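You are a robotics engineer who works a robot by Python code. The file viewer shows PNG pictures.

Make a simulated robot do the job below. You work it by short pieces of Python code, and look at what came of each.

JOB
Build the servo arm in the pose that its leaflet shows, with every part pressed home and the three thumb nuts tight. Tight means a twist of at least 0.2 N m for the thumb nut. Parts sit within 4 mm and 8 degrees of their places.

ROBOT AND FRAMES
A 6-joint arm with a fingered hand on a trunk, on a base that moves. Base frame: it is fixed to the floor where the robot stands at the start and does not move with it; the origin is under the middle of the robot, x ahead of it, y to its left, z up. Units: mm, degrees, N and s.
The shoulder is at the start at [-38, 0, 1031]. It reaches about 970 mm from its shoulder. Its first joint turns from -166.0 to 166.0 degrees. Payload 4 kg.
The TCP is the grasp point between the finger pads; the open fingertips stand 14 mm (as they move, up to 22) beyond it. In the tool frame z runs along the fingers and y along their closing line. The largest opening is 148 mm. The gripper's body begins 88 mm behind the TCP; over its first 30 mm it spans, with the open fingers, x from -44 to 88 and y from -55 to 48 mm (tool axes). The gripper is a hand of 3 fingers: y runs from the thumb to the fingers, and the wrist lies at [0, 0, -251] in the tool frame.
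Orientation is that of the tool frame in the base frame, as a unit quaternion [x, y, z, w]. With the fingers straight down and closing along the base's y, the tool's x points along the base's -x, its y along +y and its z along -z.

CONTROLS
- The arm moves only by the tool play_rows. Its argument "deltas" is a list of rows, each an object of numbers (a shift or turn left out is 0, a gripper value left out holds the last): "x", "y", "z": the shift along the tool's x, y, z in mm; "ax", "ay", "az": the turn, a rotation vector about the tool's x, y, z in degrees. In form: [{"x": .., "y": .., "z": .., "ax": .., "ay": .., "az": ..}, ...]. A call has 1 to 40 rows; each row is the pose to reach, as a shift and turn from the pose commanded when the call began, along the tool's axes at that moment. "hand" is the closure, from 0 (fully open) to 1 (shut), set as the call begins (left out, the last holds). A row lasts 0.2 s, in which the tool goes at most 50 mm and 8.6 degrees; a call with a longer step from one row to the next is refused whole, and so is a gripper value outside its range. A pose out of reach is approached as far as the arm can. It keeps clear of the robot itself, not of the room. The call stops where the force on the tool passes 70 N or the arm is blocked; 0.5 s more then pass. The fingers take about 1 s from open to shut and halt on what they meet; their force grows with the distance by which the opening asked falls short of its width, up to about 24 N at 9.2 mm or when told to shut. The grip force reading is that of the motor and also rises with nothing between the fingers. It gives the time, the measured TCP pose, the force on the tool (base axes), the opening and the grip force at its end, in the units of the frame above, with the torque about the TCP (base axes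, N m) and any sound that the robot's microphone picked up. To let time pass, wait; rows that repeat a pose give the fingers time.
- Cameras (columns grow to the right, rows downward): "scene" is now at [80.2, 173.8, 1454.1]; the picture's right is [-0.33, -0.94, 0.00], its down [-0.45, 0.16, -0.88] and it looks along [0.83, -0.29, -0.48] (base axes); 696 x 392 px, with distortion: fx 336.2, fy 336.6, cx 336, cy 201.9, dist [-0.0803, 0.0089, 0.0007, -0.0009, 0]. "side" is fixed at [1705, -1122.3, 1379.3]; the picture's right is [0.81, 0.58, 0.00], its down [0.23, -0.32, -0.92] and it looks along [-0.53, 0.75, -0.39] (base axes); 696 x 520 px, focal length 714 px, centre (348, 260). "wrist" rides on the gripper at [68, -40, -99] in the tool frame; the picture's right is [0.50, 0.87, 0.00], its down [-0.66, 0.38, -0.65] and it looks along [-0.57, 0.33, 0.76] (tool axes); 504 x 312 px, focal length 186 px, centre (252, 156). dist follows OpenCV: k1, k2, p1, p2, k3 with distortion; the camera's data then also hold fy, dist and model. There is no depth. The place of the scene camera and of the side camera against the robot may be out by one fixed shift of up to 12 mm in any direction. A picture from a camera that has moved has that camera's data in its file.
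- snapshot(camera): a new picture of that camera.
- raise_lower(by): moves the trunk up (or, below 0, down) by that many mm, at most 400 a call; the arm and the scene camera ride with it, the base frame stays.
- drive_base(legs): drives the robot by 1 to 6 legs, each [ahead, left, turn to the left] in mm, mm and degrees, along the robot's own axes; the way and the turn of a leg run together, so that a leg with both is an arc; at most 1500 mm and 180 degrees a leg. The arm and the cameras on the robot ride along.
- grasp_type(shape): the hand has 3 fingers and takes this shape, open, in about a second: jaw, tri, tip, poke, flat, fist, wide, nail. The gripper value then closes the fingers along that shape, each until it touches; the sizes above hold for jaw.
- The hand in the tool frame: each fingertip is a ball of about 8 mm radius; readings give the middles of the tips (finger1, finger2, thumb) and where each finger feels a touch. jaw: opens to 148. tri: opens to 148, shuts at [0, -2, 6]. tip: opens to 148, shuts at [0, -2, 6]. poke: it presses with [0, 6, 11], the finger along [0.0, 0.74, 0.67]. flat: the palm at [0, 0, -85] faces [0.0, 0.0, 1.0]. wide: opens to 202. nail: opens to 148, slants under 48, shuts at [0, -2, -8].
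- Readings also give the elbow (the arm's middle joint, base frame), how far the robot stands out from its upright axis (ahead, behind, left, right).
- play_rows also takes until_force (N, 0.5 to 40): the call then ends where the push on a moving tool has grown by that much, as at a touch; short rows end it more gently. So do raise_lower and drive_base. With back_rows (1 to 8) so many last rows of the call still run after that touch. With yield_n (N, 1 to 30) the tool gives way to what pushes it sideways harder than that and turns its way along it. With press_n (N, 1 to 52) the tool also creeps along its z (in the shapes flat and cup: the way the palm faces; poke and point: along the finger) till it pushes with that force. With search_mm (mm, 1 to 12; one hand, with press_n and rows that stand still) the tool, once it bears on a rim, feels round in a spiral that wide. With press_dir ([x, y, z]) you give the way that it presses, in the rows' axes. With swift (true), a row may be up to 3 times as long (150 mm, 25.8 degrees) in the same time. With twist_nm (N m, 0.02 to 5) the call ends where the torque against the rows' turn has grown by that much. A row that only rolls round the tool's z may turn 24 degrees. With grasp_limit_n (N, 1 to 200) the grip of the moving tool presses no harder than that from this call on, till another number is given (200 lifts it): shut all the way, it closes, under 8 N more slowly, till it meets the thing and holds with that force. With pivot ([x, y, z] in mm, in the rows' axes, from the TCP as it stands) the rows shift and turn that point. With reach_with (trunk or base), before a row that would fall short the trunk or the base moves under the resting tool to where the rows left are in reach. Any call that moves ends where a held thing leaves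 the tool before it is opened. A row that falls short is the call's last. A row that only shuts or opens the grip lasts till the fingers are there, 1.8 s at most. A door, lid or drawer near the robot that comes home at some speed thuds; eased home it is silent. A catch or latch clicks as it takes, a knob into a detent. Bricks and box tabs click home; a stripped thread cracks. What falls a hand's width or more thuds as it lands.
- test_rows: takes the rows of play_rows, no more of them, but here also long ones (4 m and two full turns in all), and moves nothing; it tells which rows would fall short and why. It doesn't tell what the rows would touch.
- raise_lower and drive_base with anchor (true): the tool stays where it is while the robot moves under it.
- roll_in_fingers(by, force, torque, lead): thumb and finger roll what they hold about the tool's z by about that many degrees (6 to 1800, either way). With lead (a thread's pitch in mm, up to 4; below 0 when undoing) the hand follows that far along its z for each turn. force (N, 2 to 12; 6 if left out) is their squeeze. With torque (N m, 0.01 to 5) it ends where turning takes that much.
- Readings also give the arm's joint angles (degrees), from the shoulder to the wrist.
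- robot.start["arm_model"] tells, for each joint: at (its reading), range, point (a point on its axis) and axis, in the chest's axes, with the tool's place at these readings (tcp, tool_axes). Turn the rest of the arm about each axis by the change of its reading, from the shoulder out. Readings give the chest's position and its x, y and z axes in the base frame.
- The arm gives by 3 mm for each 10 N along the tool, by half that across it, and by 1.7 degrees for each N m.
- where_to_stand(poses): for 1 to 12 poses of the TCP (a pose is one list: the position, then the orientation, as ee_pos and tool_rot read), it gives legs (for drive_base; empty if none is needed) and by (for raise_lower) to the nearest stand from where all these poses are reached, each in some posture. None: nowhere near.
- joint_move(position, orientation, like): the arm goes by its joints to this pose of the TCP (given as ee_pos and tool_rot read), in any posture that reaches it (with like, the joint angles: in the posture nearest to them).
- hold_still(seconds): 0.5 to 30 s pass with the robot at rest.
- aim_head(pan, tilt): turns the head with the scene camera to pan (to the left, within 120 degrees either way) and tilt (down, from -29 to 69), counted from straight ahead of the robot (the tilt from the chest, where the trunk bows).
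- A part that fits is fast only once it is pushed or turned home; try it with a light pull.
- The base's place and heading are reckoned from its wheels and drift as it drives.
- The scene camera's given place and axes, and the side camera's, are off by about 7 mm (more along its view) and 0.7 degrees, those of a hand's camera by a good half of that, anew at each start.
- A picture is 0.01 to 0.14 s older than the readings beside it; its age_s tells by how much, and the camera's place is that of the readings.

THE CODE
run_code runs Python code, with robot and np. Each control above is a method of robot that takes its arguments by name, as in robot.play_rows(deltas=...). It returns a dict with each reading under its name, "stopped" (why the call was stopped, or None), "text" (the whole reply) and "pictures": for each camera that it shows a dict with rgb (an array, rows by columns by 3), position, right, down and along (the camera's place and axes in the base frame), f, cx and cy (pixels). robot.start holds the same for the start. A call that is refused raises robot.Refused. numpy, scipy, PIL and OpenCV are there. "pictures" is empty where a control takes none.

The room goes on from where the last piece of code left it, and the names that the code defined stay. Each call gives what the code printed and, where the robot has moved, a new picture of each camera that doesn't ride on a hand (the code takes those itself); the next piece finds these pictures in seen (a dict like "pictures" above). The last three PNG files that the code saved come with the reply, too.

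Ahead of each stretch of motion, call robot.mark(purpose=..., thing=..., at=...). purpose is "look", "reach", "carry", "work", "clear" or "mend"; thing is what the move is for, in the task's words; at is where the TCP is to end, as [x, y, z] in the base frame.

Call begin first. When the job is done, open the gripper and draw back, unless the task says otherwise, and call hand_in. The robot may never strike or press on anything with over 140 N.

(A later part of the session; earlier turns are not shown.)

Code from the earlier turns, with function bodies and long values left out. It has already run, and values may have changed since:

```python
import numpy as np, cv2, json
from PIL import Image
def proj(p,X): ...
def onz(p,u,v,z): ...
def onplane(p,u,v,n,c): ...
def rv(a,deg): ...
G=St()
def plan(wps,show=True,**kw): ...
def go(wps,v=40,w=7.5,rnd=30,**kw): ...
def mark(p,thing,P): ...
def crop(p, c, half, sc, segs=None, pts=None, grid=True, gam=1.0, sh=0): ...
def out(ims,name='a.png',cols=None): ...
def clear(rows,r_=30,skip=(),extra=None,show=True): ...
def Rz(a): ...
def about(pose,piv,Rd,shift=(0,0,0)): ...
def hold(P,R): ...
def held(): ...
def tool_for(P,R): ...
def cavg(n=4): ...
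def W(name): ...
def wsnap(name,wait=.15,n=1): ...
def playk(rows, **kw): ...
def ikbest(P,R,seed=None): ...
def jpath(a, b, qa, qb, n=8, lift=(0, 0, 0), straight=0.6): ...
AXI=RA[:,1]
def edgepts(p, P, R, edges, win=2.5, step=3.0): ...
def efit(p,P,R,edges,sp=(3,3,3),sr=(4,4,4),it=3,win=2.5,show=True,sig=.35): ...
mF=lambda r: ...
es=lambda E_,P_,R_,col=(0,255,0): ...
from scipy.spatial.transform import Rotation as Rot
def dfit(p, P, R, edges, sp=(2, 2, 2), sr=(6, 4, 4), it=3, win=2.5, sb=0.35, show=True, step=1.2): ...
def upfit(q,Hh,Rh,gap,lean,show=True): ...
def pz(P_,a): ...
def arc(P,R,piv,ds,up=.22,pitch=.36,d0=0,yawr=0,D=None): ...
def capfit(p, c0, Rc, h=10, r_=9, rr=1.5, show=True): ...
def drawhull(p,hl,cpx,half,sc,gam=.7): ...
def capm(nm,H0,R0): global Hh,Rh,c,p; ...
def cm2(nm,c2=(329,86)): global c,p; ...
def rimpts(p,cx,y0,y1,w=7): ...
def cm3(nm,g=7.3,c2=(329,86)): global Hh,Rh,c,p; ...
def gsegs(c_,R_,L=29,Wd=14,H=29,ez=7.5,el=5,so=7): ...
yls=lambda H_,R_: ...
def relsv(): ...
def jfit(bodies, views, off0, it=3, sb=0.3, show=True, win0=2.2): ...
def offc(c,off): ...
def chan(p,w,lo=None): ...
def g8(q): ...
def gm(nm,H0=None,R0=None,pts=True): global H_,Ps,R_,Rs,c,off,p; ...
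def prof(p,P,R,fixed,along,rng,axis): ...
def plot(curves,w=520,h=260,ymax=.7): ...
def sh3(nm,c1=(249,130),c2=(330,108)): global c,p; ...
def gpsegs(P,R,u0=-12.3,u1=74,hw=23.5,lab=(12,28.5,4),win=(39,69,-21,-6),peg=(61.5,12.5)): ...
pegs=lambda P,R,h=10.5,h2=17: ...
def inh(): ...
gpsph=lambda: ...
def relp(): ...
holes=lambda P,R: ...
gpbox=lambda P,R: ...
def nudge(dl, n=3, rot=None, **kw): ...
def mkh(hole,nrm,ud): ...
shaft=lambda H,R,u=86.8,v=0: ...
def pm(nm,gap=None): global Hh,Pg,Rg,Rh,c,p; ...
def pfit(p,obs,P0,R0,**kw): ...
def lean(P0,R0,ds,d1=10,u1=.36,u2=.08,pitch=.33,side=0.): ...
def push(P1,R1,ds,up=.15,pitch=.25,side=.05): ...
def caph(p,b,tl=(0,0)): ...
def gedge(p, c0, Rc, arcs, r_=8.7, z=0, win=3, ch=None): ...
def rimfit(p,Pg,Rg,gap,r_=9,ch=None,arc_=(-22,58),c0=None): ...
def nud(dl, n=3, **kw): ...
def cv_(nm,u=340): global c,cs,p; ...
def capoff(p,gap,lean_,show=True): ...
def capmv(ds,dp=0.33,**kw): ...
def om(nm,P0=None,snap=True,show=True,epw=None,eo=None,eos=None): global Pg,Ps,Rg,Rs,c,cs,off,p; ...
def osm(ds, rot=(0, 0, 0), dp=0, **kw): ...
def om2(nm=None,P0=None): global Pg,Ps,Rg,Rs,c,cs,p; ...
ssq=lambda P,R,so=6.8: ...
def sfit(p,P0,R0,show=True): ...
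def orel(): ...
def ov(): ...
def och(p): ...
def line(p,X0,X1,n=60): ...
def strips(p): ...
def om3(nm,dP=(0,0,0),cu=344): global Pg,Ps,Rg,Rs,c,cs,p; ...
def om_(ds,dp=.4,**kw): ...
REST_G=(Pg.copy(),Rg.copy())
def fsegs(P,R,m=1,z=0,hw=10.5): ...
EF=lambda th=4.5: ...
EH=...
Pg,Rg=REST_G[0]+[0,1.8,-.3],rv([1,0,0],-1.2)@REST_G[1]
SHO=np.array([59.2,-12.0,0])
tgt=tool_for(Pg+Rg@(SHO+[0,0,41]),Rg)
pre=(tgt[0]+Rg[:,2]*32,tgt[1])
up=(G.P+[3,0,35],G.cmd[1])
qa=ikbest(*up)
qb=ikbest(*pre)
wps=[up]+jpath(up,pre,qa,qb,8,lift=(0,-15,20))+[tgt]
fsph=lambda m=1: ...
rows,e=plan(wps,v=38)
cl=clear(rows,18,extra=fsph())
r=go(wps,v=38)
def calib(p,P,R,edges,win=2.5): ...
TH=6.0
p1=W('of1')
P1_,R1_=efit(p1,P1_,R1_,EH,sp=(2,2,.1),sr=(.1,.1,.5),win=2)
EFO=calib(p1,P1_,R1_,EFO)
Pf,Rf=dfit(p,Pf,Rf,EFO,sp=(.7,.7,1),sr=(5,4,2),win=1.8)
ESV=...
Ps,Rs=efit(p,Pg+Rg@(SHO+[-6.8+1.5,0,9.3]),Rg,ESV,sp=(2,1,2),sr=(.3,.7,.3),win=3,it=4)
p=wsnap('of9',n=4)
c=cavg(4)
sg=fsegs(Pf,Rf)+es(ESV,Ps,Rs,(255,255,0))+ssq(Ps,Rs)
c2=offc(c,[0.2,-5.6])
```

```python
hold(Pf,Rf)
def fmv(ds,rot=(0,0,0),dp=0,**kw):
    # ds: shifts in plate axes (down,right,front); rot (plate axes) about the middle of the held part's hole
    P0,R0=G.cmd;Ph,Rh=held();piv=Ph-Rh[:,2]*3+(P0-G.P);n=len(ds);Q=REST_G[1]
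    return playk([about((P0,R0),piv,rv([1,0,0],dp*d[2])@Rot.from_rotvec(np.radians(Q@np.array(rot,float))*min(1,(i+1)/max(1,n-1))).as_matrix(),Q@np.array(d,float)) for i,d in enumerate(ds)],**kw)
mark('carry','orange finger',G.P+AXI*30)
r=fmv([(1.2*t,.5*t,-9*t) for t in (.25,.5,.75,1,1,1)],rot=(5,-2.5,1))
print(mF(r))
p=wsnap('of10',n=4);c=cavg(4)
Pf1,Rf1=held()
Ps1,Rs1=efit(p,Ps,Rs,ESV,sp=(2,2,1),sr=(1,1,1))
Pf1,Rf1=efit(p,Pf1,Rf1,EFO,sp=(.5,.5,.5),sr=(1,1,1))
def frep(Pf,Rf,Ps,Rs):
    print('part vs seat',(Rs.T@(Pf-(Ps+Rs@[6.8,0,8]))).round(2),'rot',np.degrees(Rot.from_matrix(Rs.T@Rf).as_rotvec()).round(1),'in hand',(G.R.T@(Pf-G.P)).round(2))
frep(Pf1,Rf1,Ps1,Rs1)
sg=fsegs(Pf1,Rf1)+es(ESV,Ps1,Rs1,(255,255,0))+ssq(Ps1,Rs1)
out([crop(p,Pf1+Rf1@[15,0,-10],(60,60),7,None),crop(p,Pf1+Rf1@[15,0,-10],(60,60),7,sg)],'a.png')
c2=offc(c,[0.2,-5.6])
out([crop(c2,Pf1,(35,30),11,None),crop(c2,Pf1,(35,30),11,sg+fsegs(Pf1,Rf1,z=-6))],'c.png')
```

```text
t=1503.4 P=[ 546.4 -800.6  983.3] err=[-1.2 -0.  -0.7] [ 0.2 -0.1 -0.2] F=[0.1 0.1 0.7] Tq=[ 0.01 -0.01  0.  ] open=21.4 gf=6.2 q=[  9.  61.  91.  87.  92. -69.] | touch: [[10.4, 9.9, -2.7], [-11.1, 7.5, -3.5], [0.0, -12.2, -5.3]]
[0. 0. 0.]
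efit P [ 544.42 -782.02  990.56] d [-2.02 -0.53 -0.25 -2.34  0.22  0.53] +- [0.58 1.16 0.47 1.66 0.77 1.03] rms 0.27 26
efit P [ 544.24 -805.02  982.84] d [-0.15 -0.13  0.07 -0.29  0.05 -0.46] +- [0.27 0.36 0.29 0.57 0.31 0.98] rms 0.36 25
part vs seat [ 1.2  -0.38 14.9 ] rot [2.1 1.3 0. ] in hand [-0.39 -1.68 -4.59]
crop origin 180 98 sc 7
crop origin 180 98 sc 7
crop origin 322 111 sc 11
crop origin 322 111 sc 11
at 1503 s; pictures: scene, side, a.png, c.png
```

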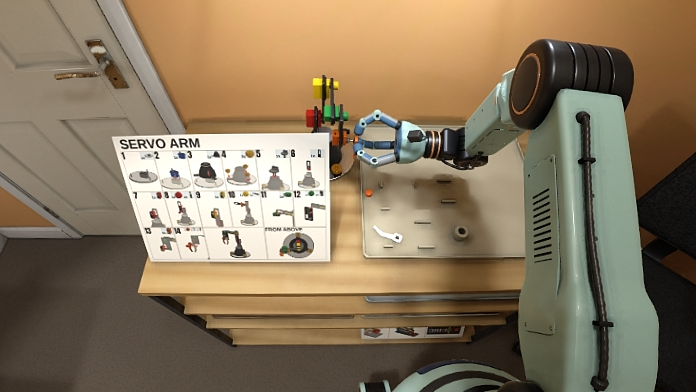

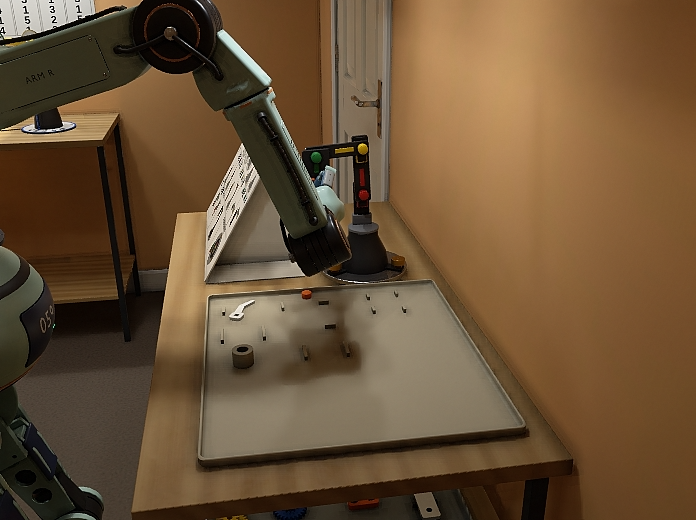

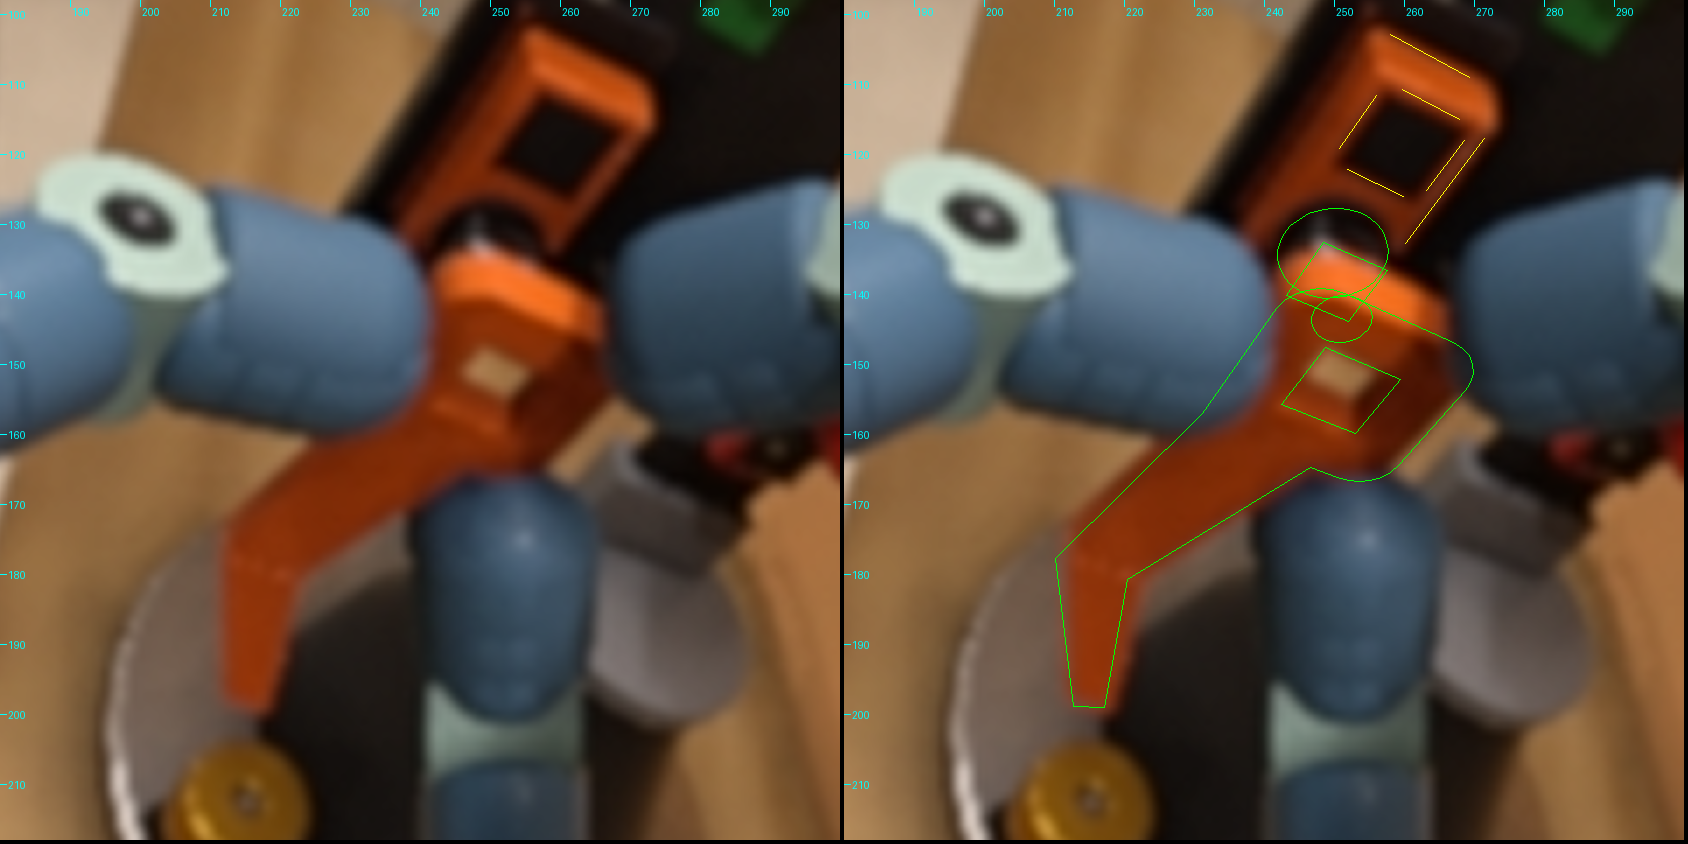

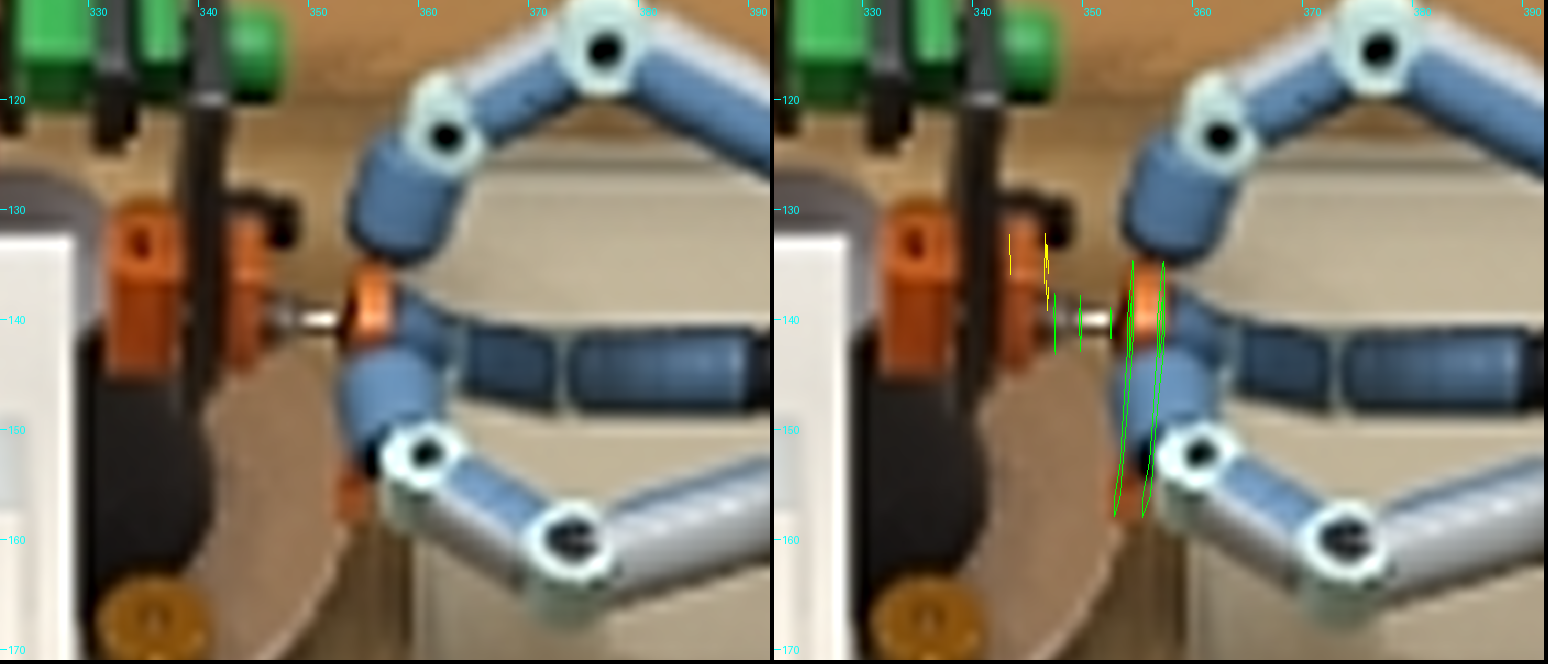

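```python
r=fmv([(-.3*min(1,2*t),.1*t,-7.5*t) for t in (.25,.5,.75,1,1,1)])
print(mF(r))
def flook(name,Ps_,Rs_,m=1):
    global p,c,Pf1,Rf1,Ps1,Rs1
    p=wsnap(name,n=4);c=cavg(4)
    Pf1,Rf1=held()
    Ps1,Rs1=efit(p,Ps_,Rs_,ESV,sp=(2,2,1),sr=(.5,.5,.5))
    Pf1,Rf1=efit(p,Pf1,Rf1,EFO,sp=(.5,.5,.5),sr=(1,1,1))
    frep(Pf1,Rf1,Ps1,Rs1)
    sg=fsegs(Pf1,Rf1)+es(ESV,Ps1,Rs1,(255,255,0))+ssq(Ps1,Rs1)
    out([crop(p,Pf1+Rf1@[10,0,-10],(50,50),8,None),crop(p,Pf1+Rf1@[10,0,-10],(50,50),8,sg)],'a.png')
    c2=offc(c,[0.2,-5.6])
    out([crop(c2,(352,135),(35,30),11,None),crop(c2,(352,135),(35,30),11,sg+fsegs(Pf1,Rf1,z=-6))],'c.png')
flook('of11',Ps1,Rs)
```

```text
t=1504.6 P=[ 547.  -791.9  985.4] err=[-0.7  1.3  0.7] [ 0.2 -0.2 -0.1] F=[ 0.4 -0.3 -0.5] Tq=[ 0.03 -0.   -0.01] open=21.4 gf=6.4 q=[  8.  60.  91.  88.  91. -69.] | mean force: [0.25, 0.12, -0.16] | touch: [[9.9, 9.3, -2.6], [-10.7, 8.2, -3.7], [0.6, -12.3, -6.3]]
[ 0.26 -0.09 -0.16]
efit P [ 545.02 -779.88  991.22] d [0.6  2.14 0.66 0.   0.02 0.02] +- [0.63 1.18 0.67 0.49 0.47 0.49] rms 0.09 16
efit P [ 544.95 -796.13  985.24] d [-0.05  0.01  0.35  0.01 -0.06 -0.21] +- [0.26 0.37 0.31 0.57 0.32 0.9 ] rms 0.35 22
part vs seat [-1.27 -0.07  8.4 ] rot [ 1.2 -0.7  0. ] in hand [-0.11 -1.57 -4.45]
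crop origin 194 103 sc 8
crop origin 194 103 sc 8
crop origin 317 105 sc 11
crop origin 317 105 sc 11
at 1505 s; pictures: scene, side, a.png, c.png
```

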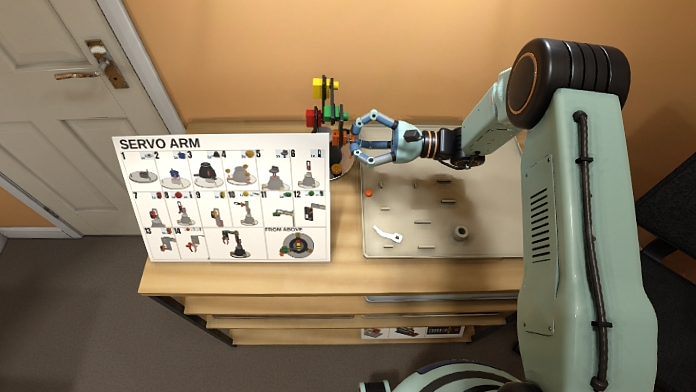

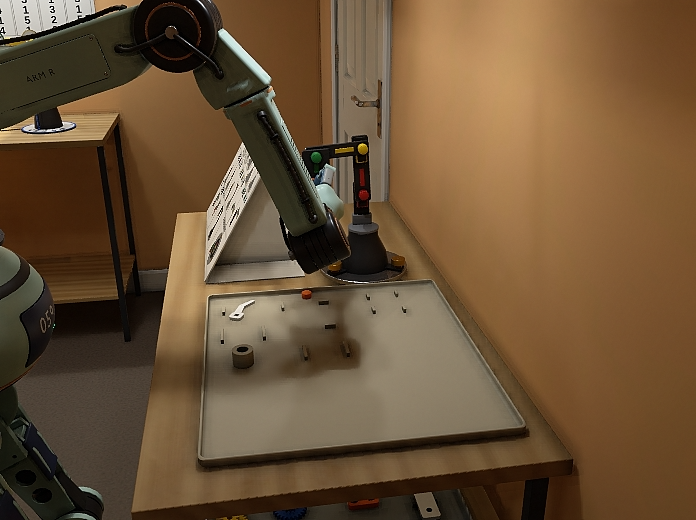

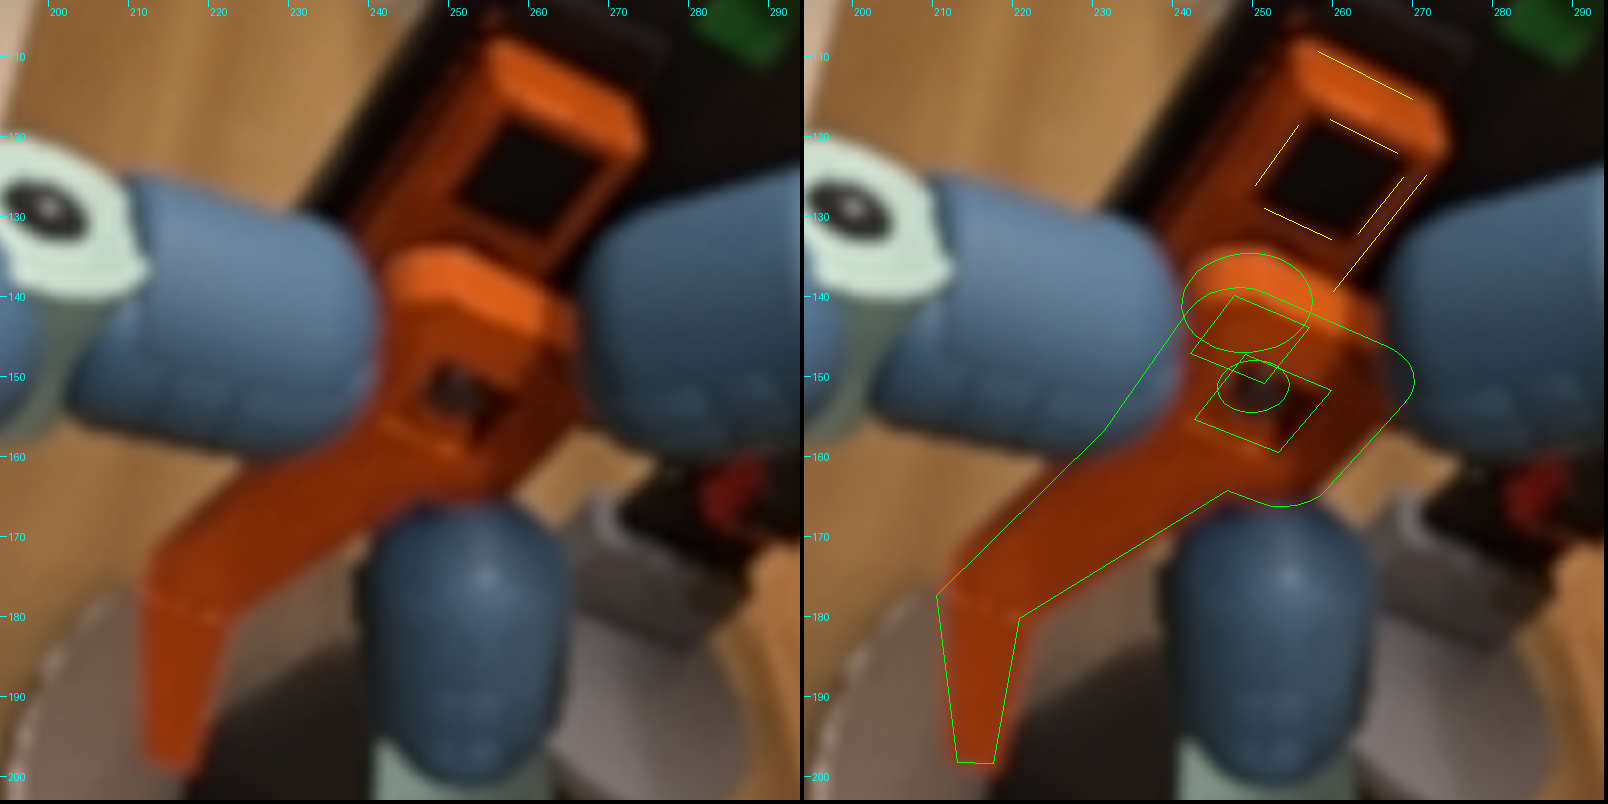

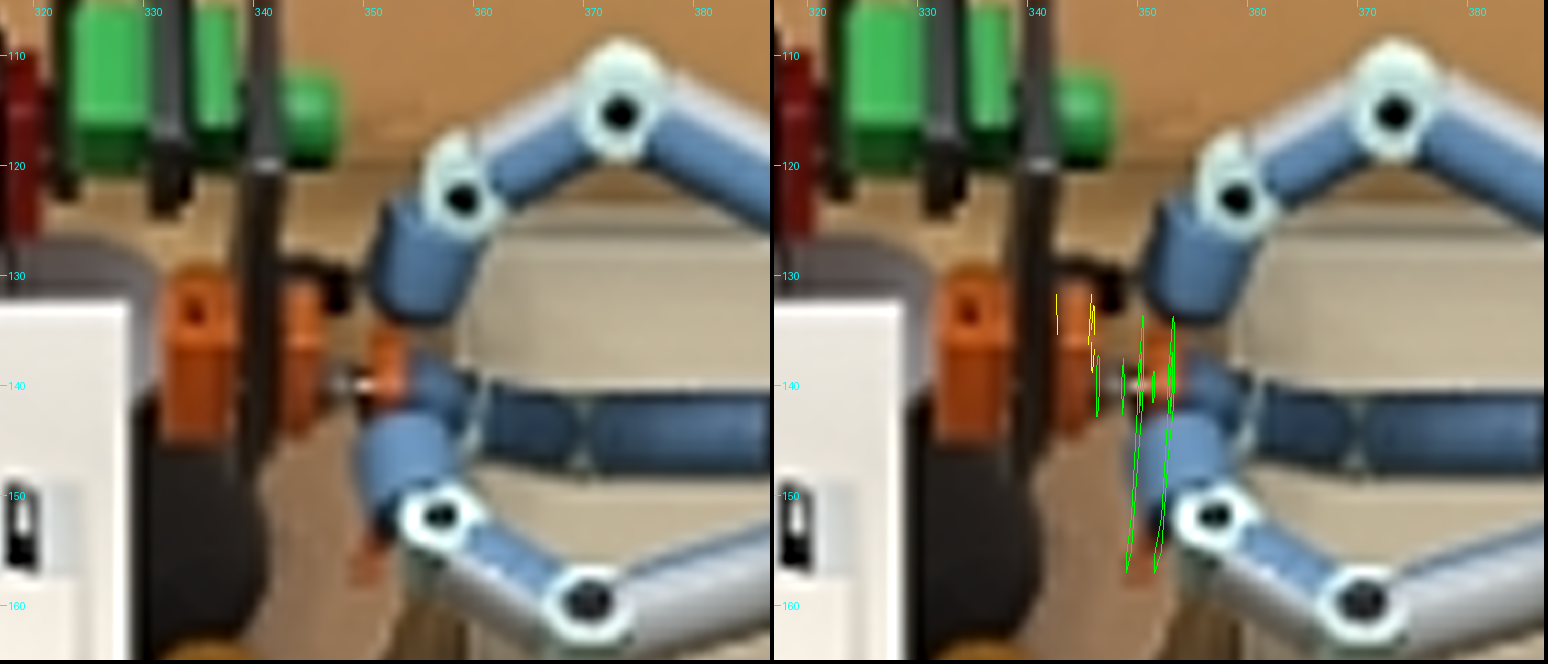

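```python
mark('work','orange finger',G.P+AXI*16)
r=fmv([(.4*min(1,2*t),0,-6*t) for t in (.25,.5,.75,1,1,1)])
print(mF(r),r.get('sound'))
flook('of12',Ps1,Rs)
```

```text
t=1505.9 P=[ 547.1 -787.2  986.1] err=[-0.7 -0.1  1.5] [ 0.2 -0.2  0.1] F=[ 0.5 -0.1 -0.4] Tq=[-0.02  0.04 -0.01] open=21.2 gf=6.2 q=[  7.  60.  91.  88.  91. -69.] | mean force: [0.1, -0.36, -0.3] | touch: [[10.2, 9.1, -3.0], [-10.9, 8.0, -3.9], [0.4, -11.9, -5.4]]
[-0.19 -0.32 -0.3 ] None
efit P [ 545.25 -778.84  989.81] d [ 0.23  1.04 -1.4  -0.05 -0.06  0.04] +- [0.68 1.25 0.76 0.5  0.49 0.49] rms 0.32 15
efit P [ 545.03 -791.45  986.2 ] d [-0.16  0.02  0.62  0.18 -0.37 -0.34] +- [0.29 0.4  0.33 0.58 0.32 0.98] rms 0.46 23
part vs seat [-3.53 -0.18  4.7 ] rot [ 1.1 -0.5  0.3] in hand [ 0.16 -1.66 -4.44]
crop origin 194 103 sc 8
crop origin 194 103 sc 8
crop origin 317 105 sc 11
crop origin 317 105 sc 11
at 1506 s; pictures: scene, side, a.png, c.png
```

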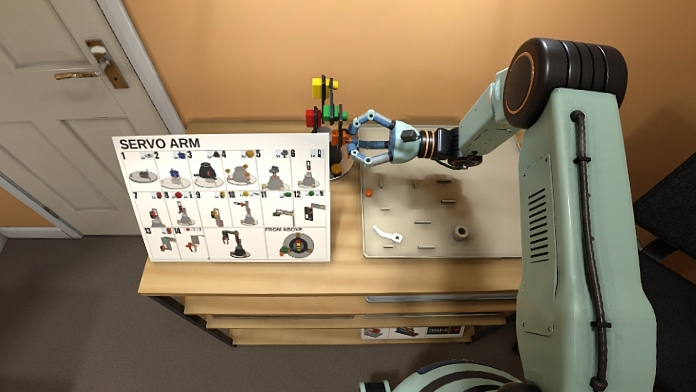

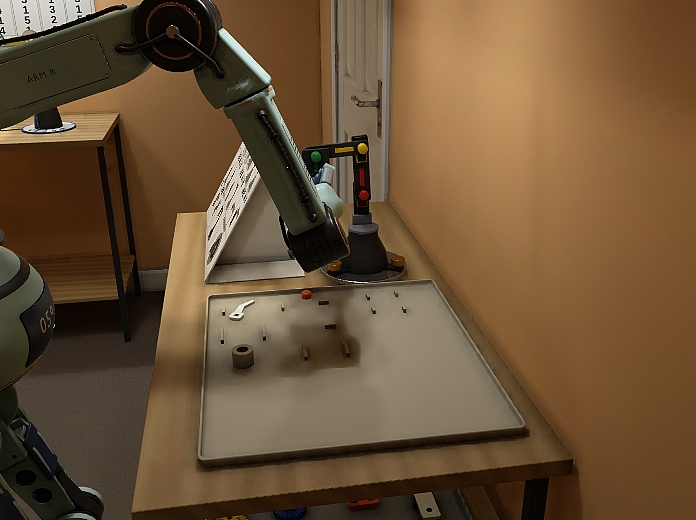

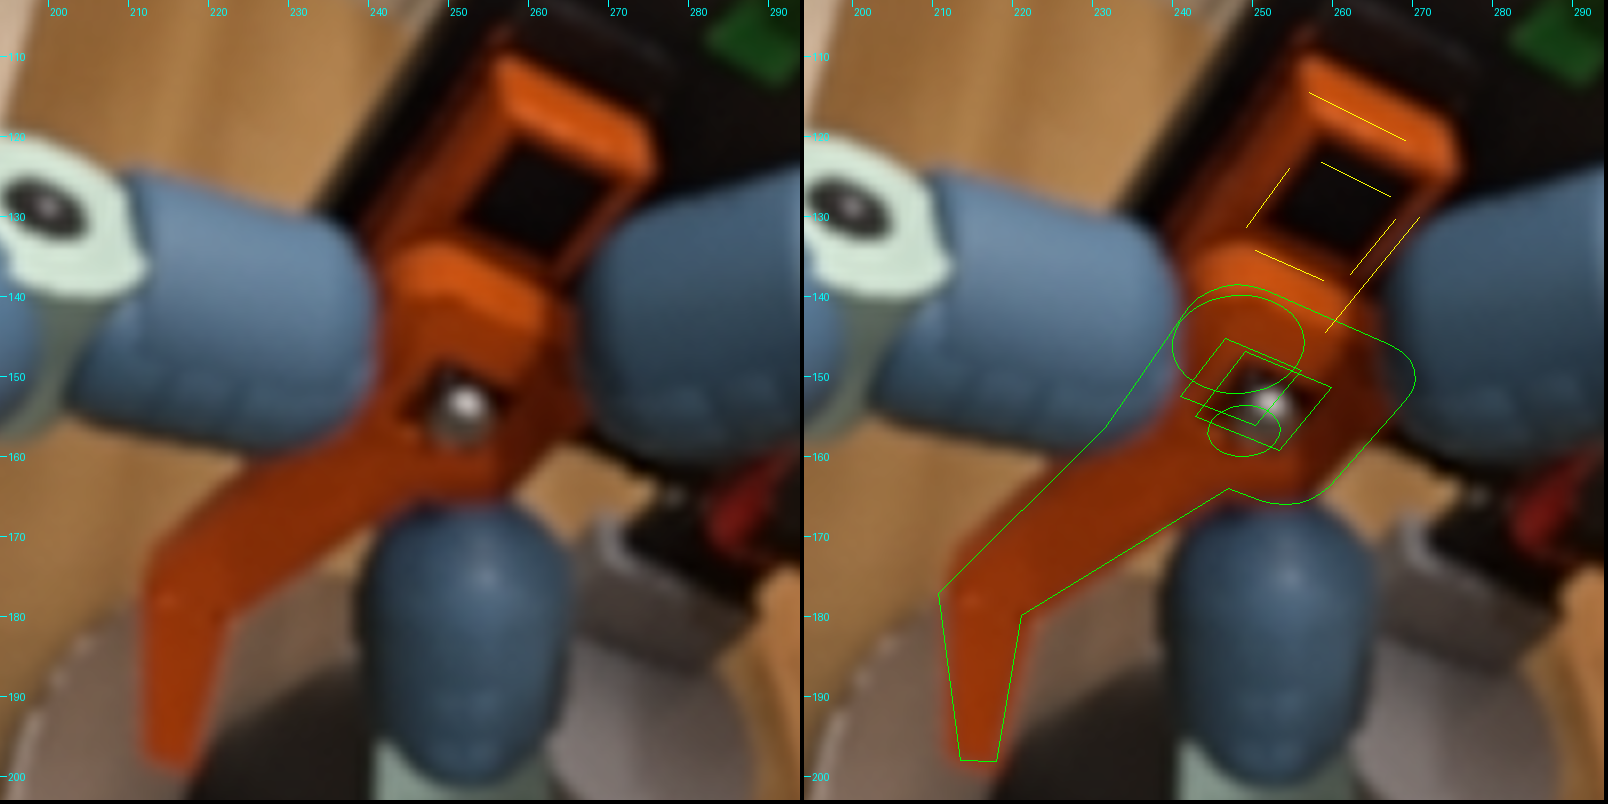

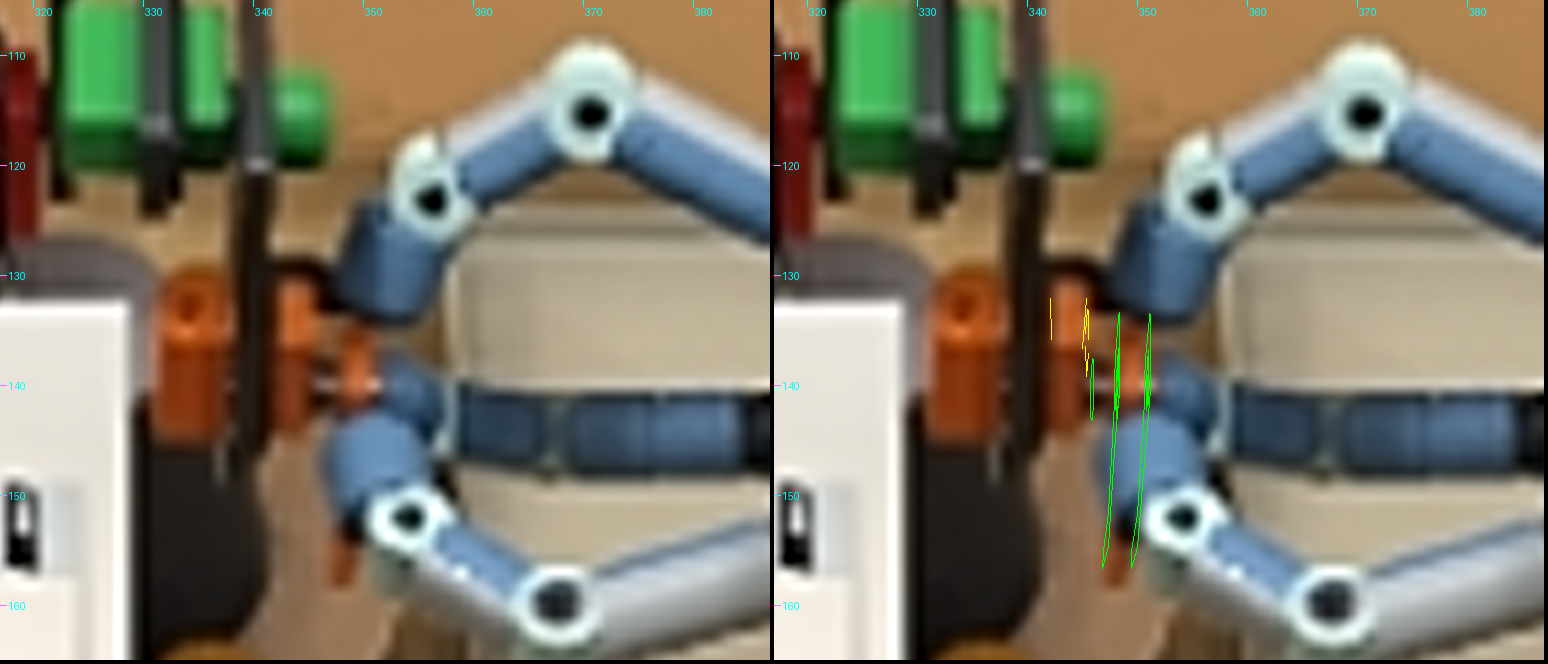

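```python
r=fmv([(-.5*min(1,2*t)-.42*4*t,0,-4*t) for t in (.25,.5,.75,1,1,1)],dp=.4)
print(mF(r),r.get('sound'))
def look2(name,cen=(251,150),half=32,sc=12,sc_c=(349,138),gam=.7):
    global p,c
    p=wsnap(name,n=4);c=cavg(4)
    out([crop(p,cen,half,sc,None,gam=gam),crop(c,sc_c,(24,24),16,None,gam=gam)],'a.png')
look2('of13')
```

```text
t=1507.2 P=[ 546.7 -783.1  986.7] err=[-1.1  0.1 -0.3] [ 0.2 -0.1 -0.1] F=[ 0.3 -0.9 -0.9] Tq=[-0.01  0.01  0.  ] open=21.2 gf=5.9 q=[  7.  59.  92.  88.  89. -69.] | mean force: [-0.14, 0.07, -0.46] | touch: [[10.8, 9.0, -2.9], [-10.6, 8.7, -3.7], [-0.6, -11.4, -4.7]]
[-0.05  0.15 -0.46] None
crop origin 219 118 sc 12
crop origin 325 114 sc 16
at 1507 s; pictures: scene, side, a.png
```

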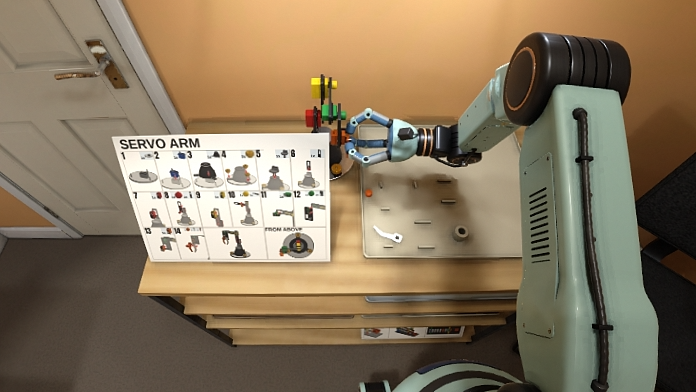

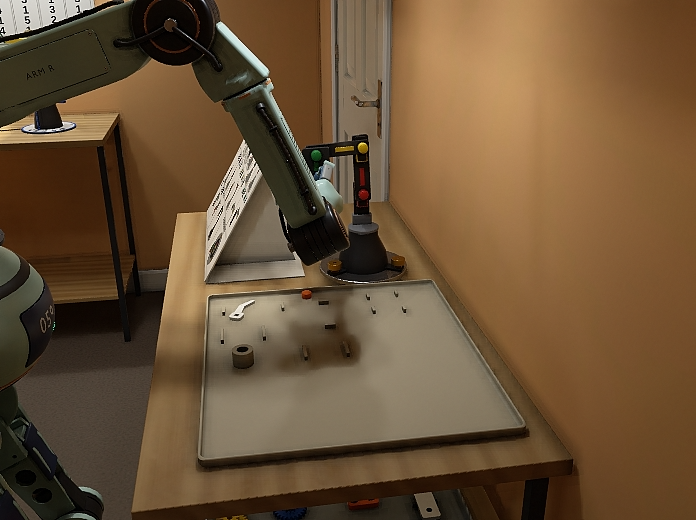

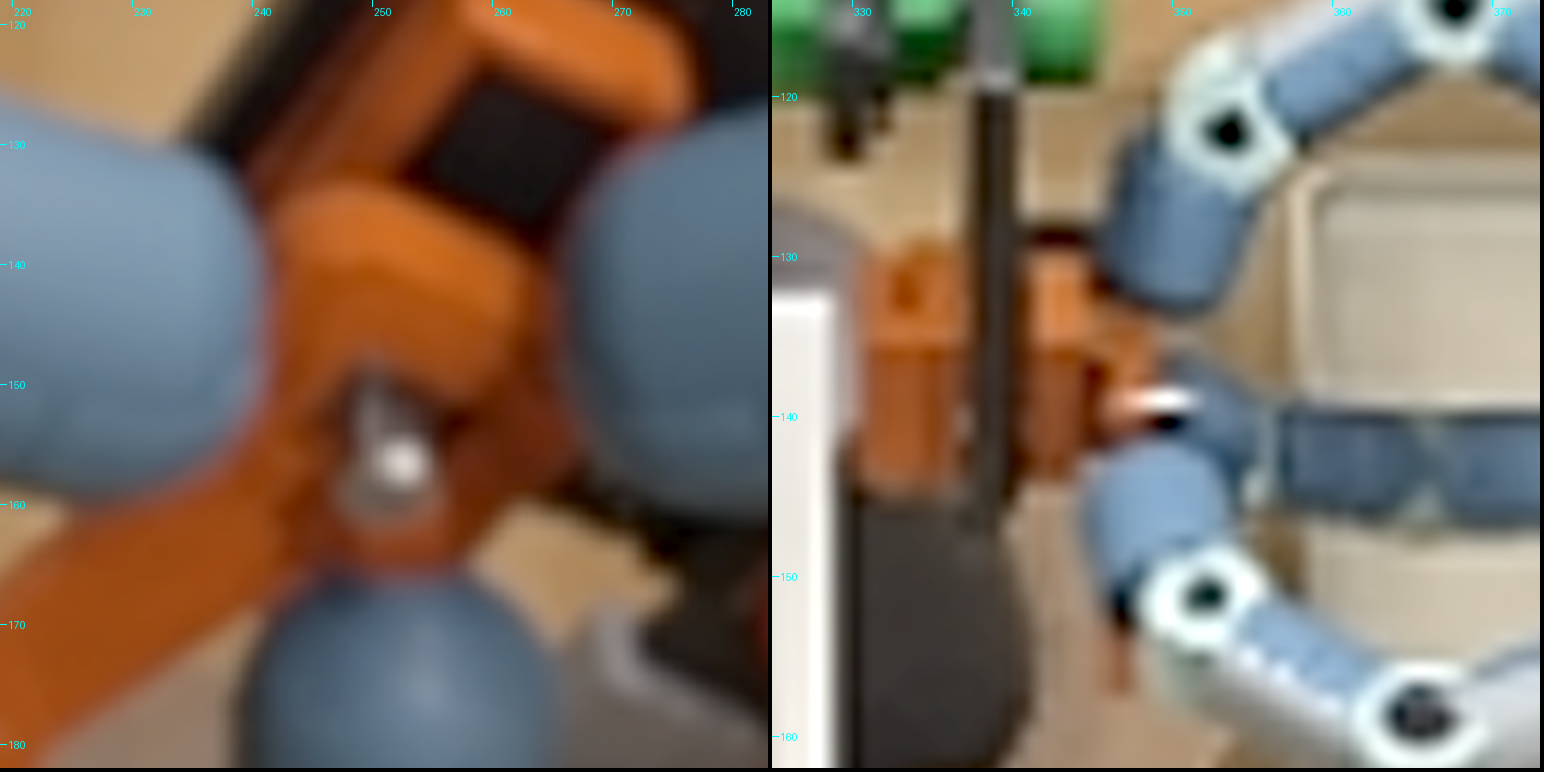

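```python
r=fmv([(-.42*min(d,3)-.18*max(0,d-3),0,-d) for d in (1,2,3,4,5,6,6,6)],dp=.33,until_force=3.2)
print(mF(r),r.get('sound'),r['stopped'])
look2('of14')
```

```text
t=1509.0 P=[ 547.5 -778.1  990.1] err=[-0.3 -0.8  1.1] [-0.1 -0.2 -0.1] F=[ 0.1 -1.1 -1.2] Tq=[ 0.01 -0.    0.01] open=21.1 gf=6.1 q=[  6.  58.  93.  88.  87. -69.] | mean force: [0.22, 0.01, -0.01] | touch: [[9.4, 9.0, -2.3], [-11.1, 8.0, -2.7], [0.4, -11.3, -6.4]]
[ 0.16 -0.15 -0.01] None None
crop origin 219 118 sc 12
crop origin 325 114 sc 16
at 1509 s; pictures: scene, side, a.png
```

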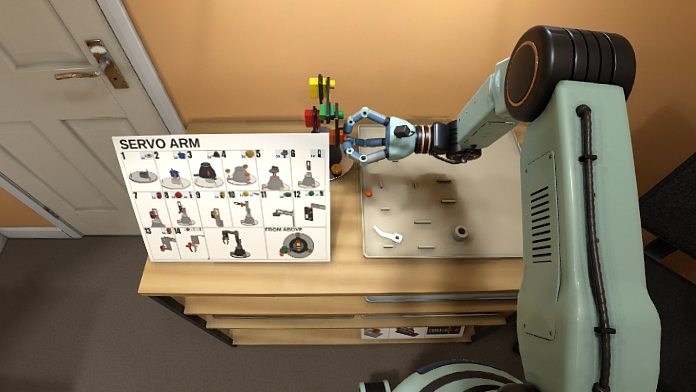

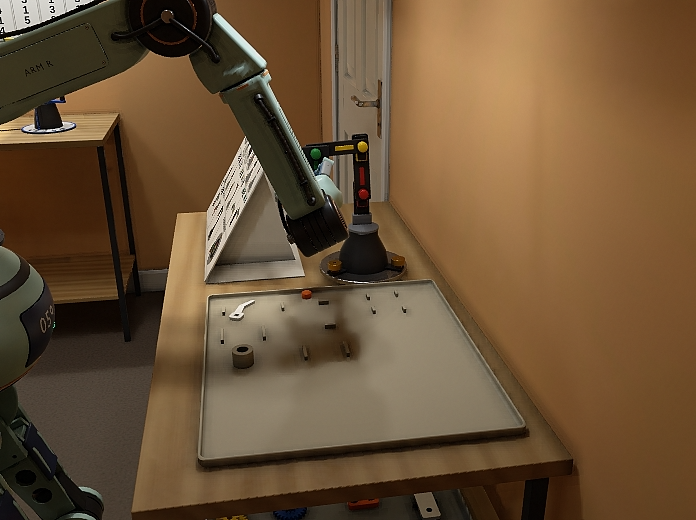

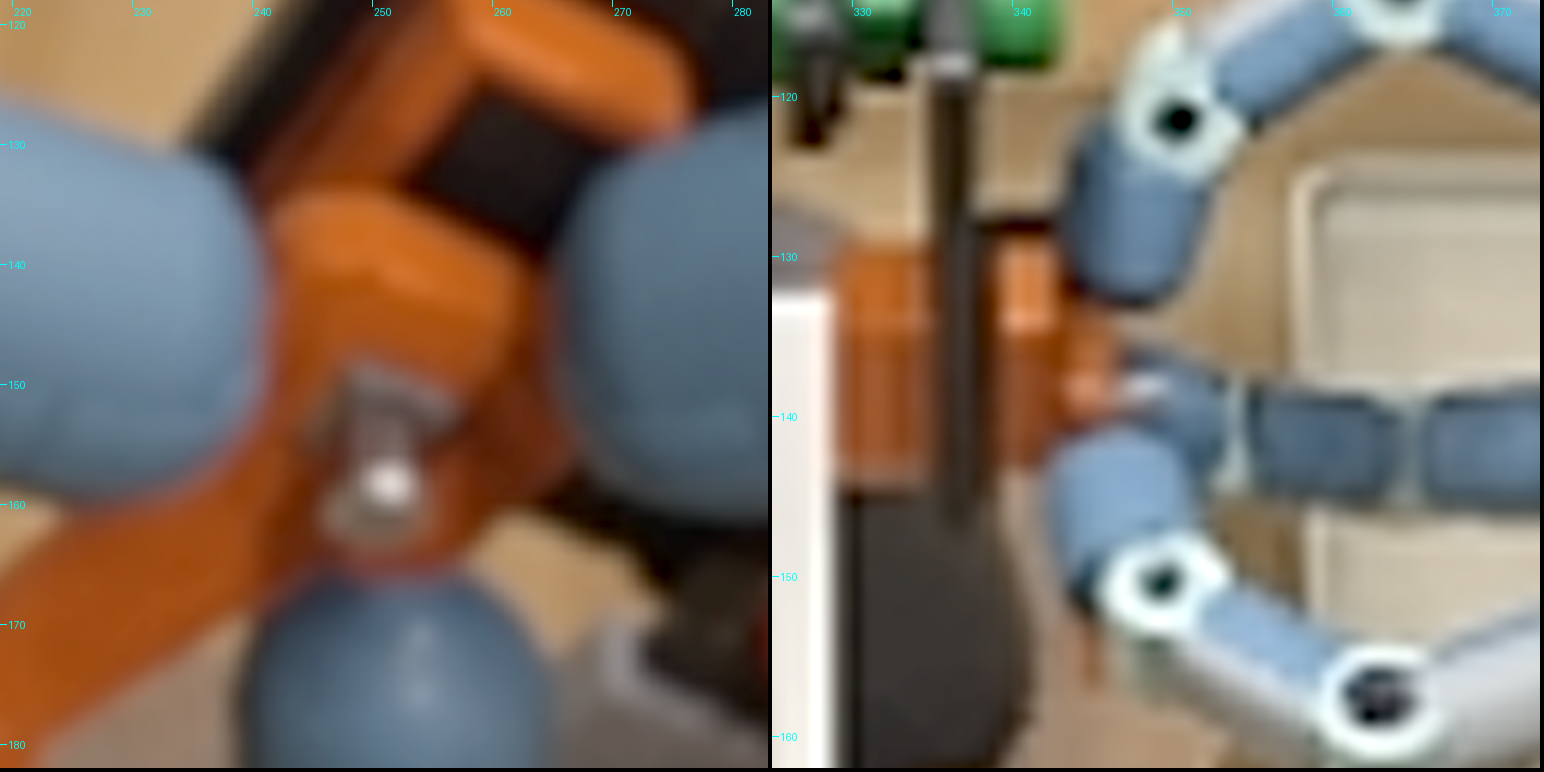

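```python
r=fmv([(-.22*d,-.03*d,-d) for d in (1,2,3,4,5,6,6,6)],dp=.27,until_force=3.4)
print(mF(r),r.get('sound'),r['stopped']);print(r['text'][-400:])
look2('of15')
```

```text
t=1511.0 P=[ 547.3 -775.   991.7] err=[0. 0. 0.] [0. 0. 0.] F=[-1.2 -3.6 -0.5] Tq=[0.01 0.01 0.03] open=21.5 gf=6.1 q=[  6.  57.  94.  88.  86. -68.] | touch: [[10.2, 8.5, -3.0], [-11.4, 7.8, -1.9], [-0.8, -12.3, -6.0]] | heard: snap | stopped in row 7: the force on the tool changed by as much as was asked; the commanded pose now lies on the row's line, as far along as the tool got
[0. 0. 0.] None stopped in row 7: the force on the tool changed by as much as was asked; the commanded pose now lies on the row's line, as far along as the tool got
684.6, -671.4, 44.5]
stands out: [582.0, 260.0, 334.0, 260.0]
chest position: [660.6, -698.2, 1165.9]
chest axes: [[0.7113, 0.6984, -0.0795], [-0.7006, 0.7135, 0.0002], [0.0569, 0.0555, 0.9968]]
head pan, tilt: [-0.1, 58.0]
heard: snap
stops so far: 2
stopped in row 7: the force on the tool changed by as much as was asked; the commanded pose now lies on the row's line, as far along as the tool got
crop origin 219 118 sc 12
crop origin 325 114 sc 16
at 1511 s; pictures: scene, side, a.png
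```

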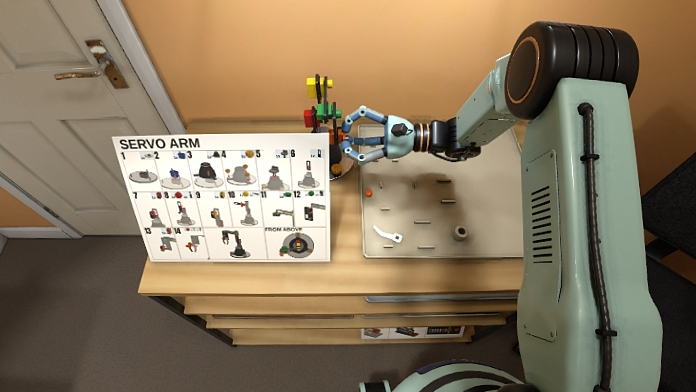

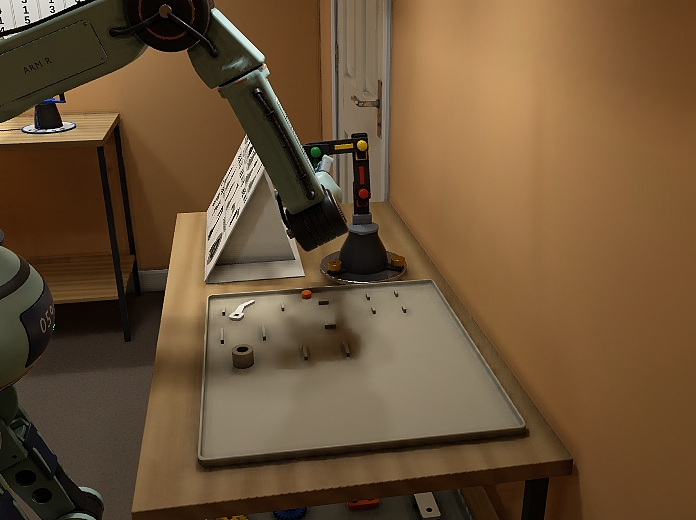

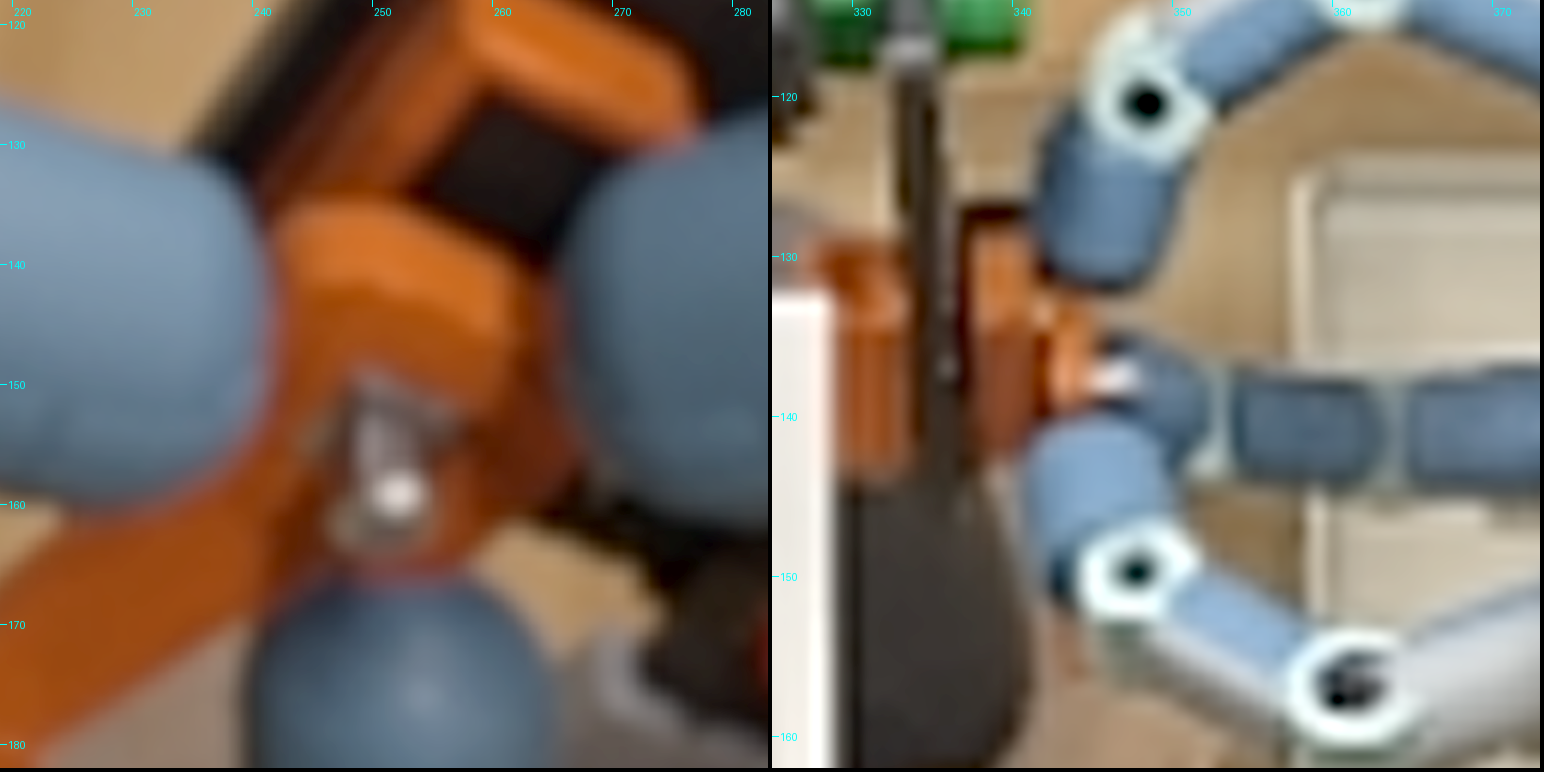

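```python
mark('clear','orange finger',G.P-AXI*45)
r=fmv([(.25*d,0,d) for d in (1.5,3,4.5,6,7)],dp=.3)
r=fmv([(.3*d,0,d) for d in (0,1,3,6,10)],dp=.2,hand=1-29/148)
r=fmv([(0,0,d) for d in (6,14,24,34)],dp=0)
look2('of16',cen=(251,140),half=55,sc=7)
```

```text
t=1512.3 P=[ 547.3 -779.9  988.2] err=[ 0.   2.  -1.4] [-0.   0.1  0.4] F=[ 0.3 -0.8 -1.3] Tq=[-0.01  0.03  0.  ] open=21.5 gf=5.9 q=[  6.  58.  93.  88.  88. -69.] | touch: [[10.0, 8.6, -2.7], [-11.1, 7.5, -2.8], [-0.4, -11.4, -5.5]]
t=1514.4 P=[ 548.3 -790.9  985.5] err=[ 1.1  0.9 -0.7] [-0.  -0.   0.1] F=[ 0.1 -0.1  0.6] Tq=[ 0.01 -0.    0.  ] open=28.9 gf=0.0 q=[  8.  60.  92.  88.  90. -69.]
t=1515.7 P=[ 547.3 -822.8  984.4] err=[ 0.6  2.9 -0.1] [-0.2  0.   0.2] F=[ 0.4 -0.1 -0.1] Tq=[ 0.03  0.01 -0.01] open=28.8 gf=0.0 q=[ 11.  61.  90.  84.  92. -68.]
crop origin 196 85 sc 7
crop origin 325 114 sc 16
at 1516 s; pictures: scene, side, a.png
```

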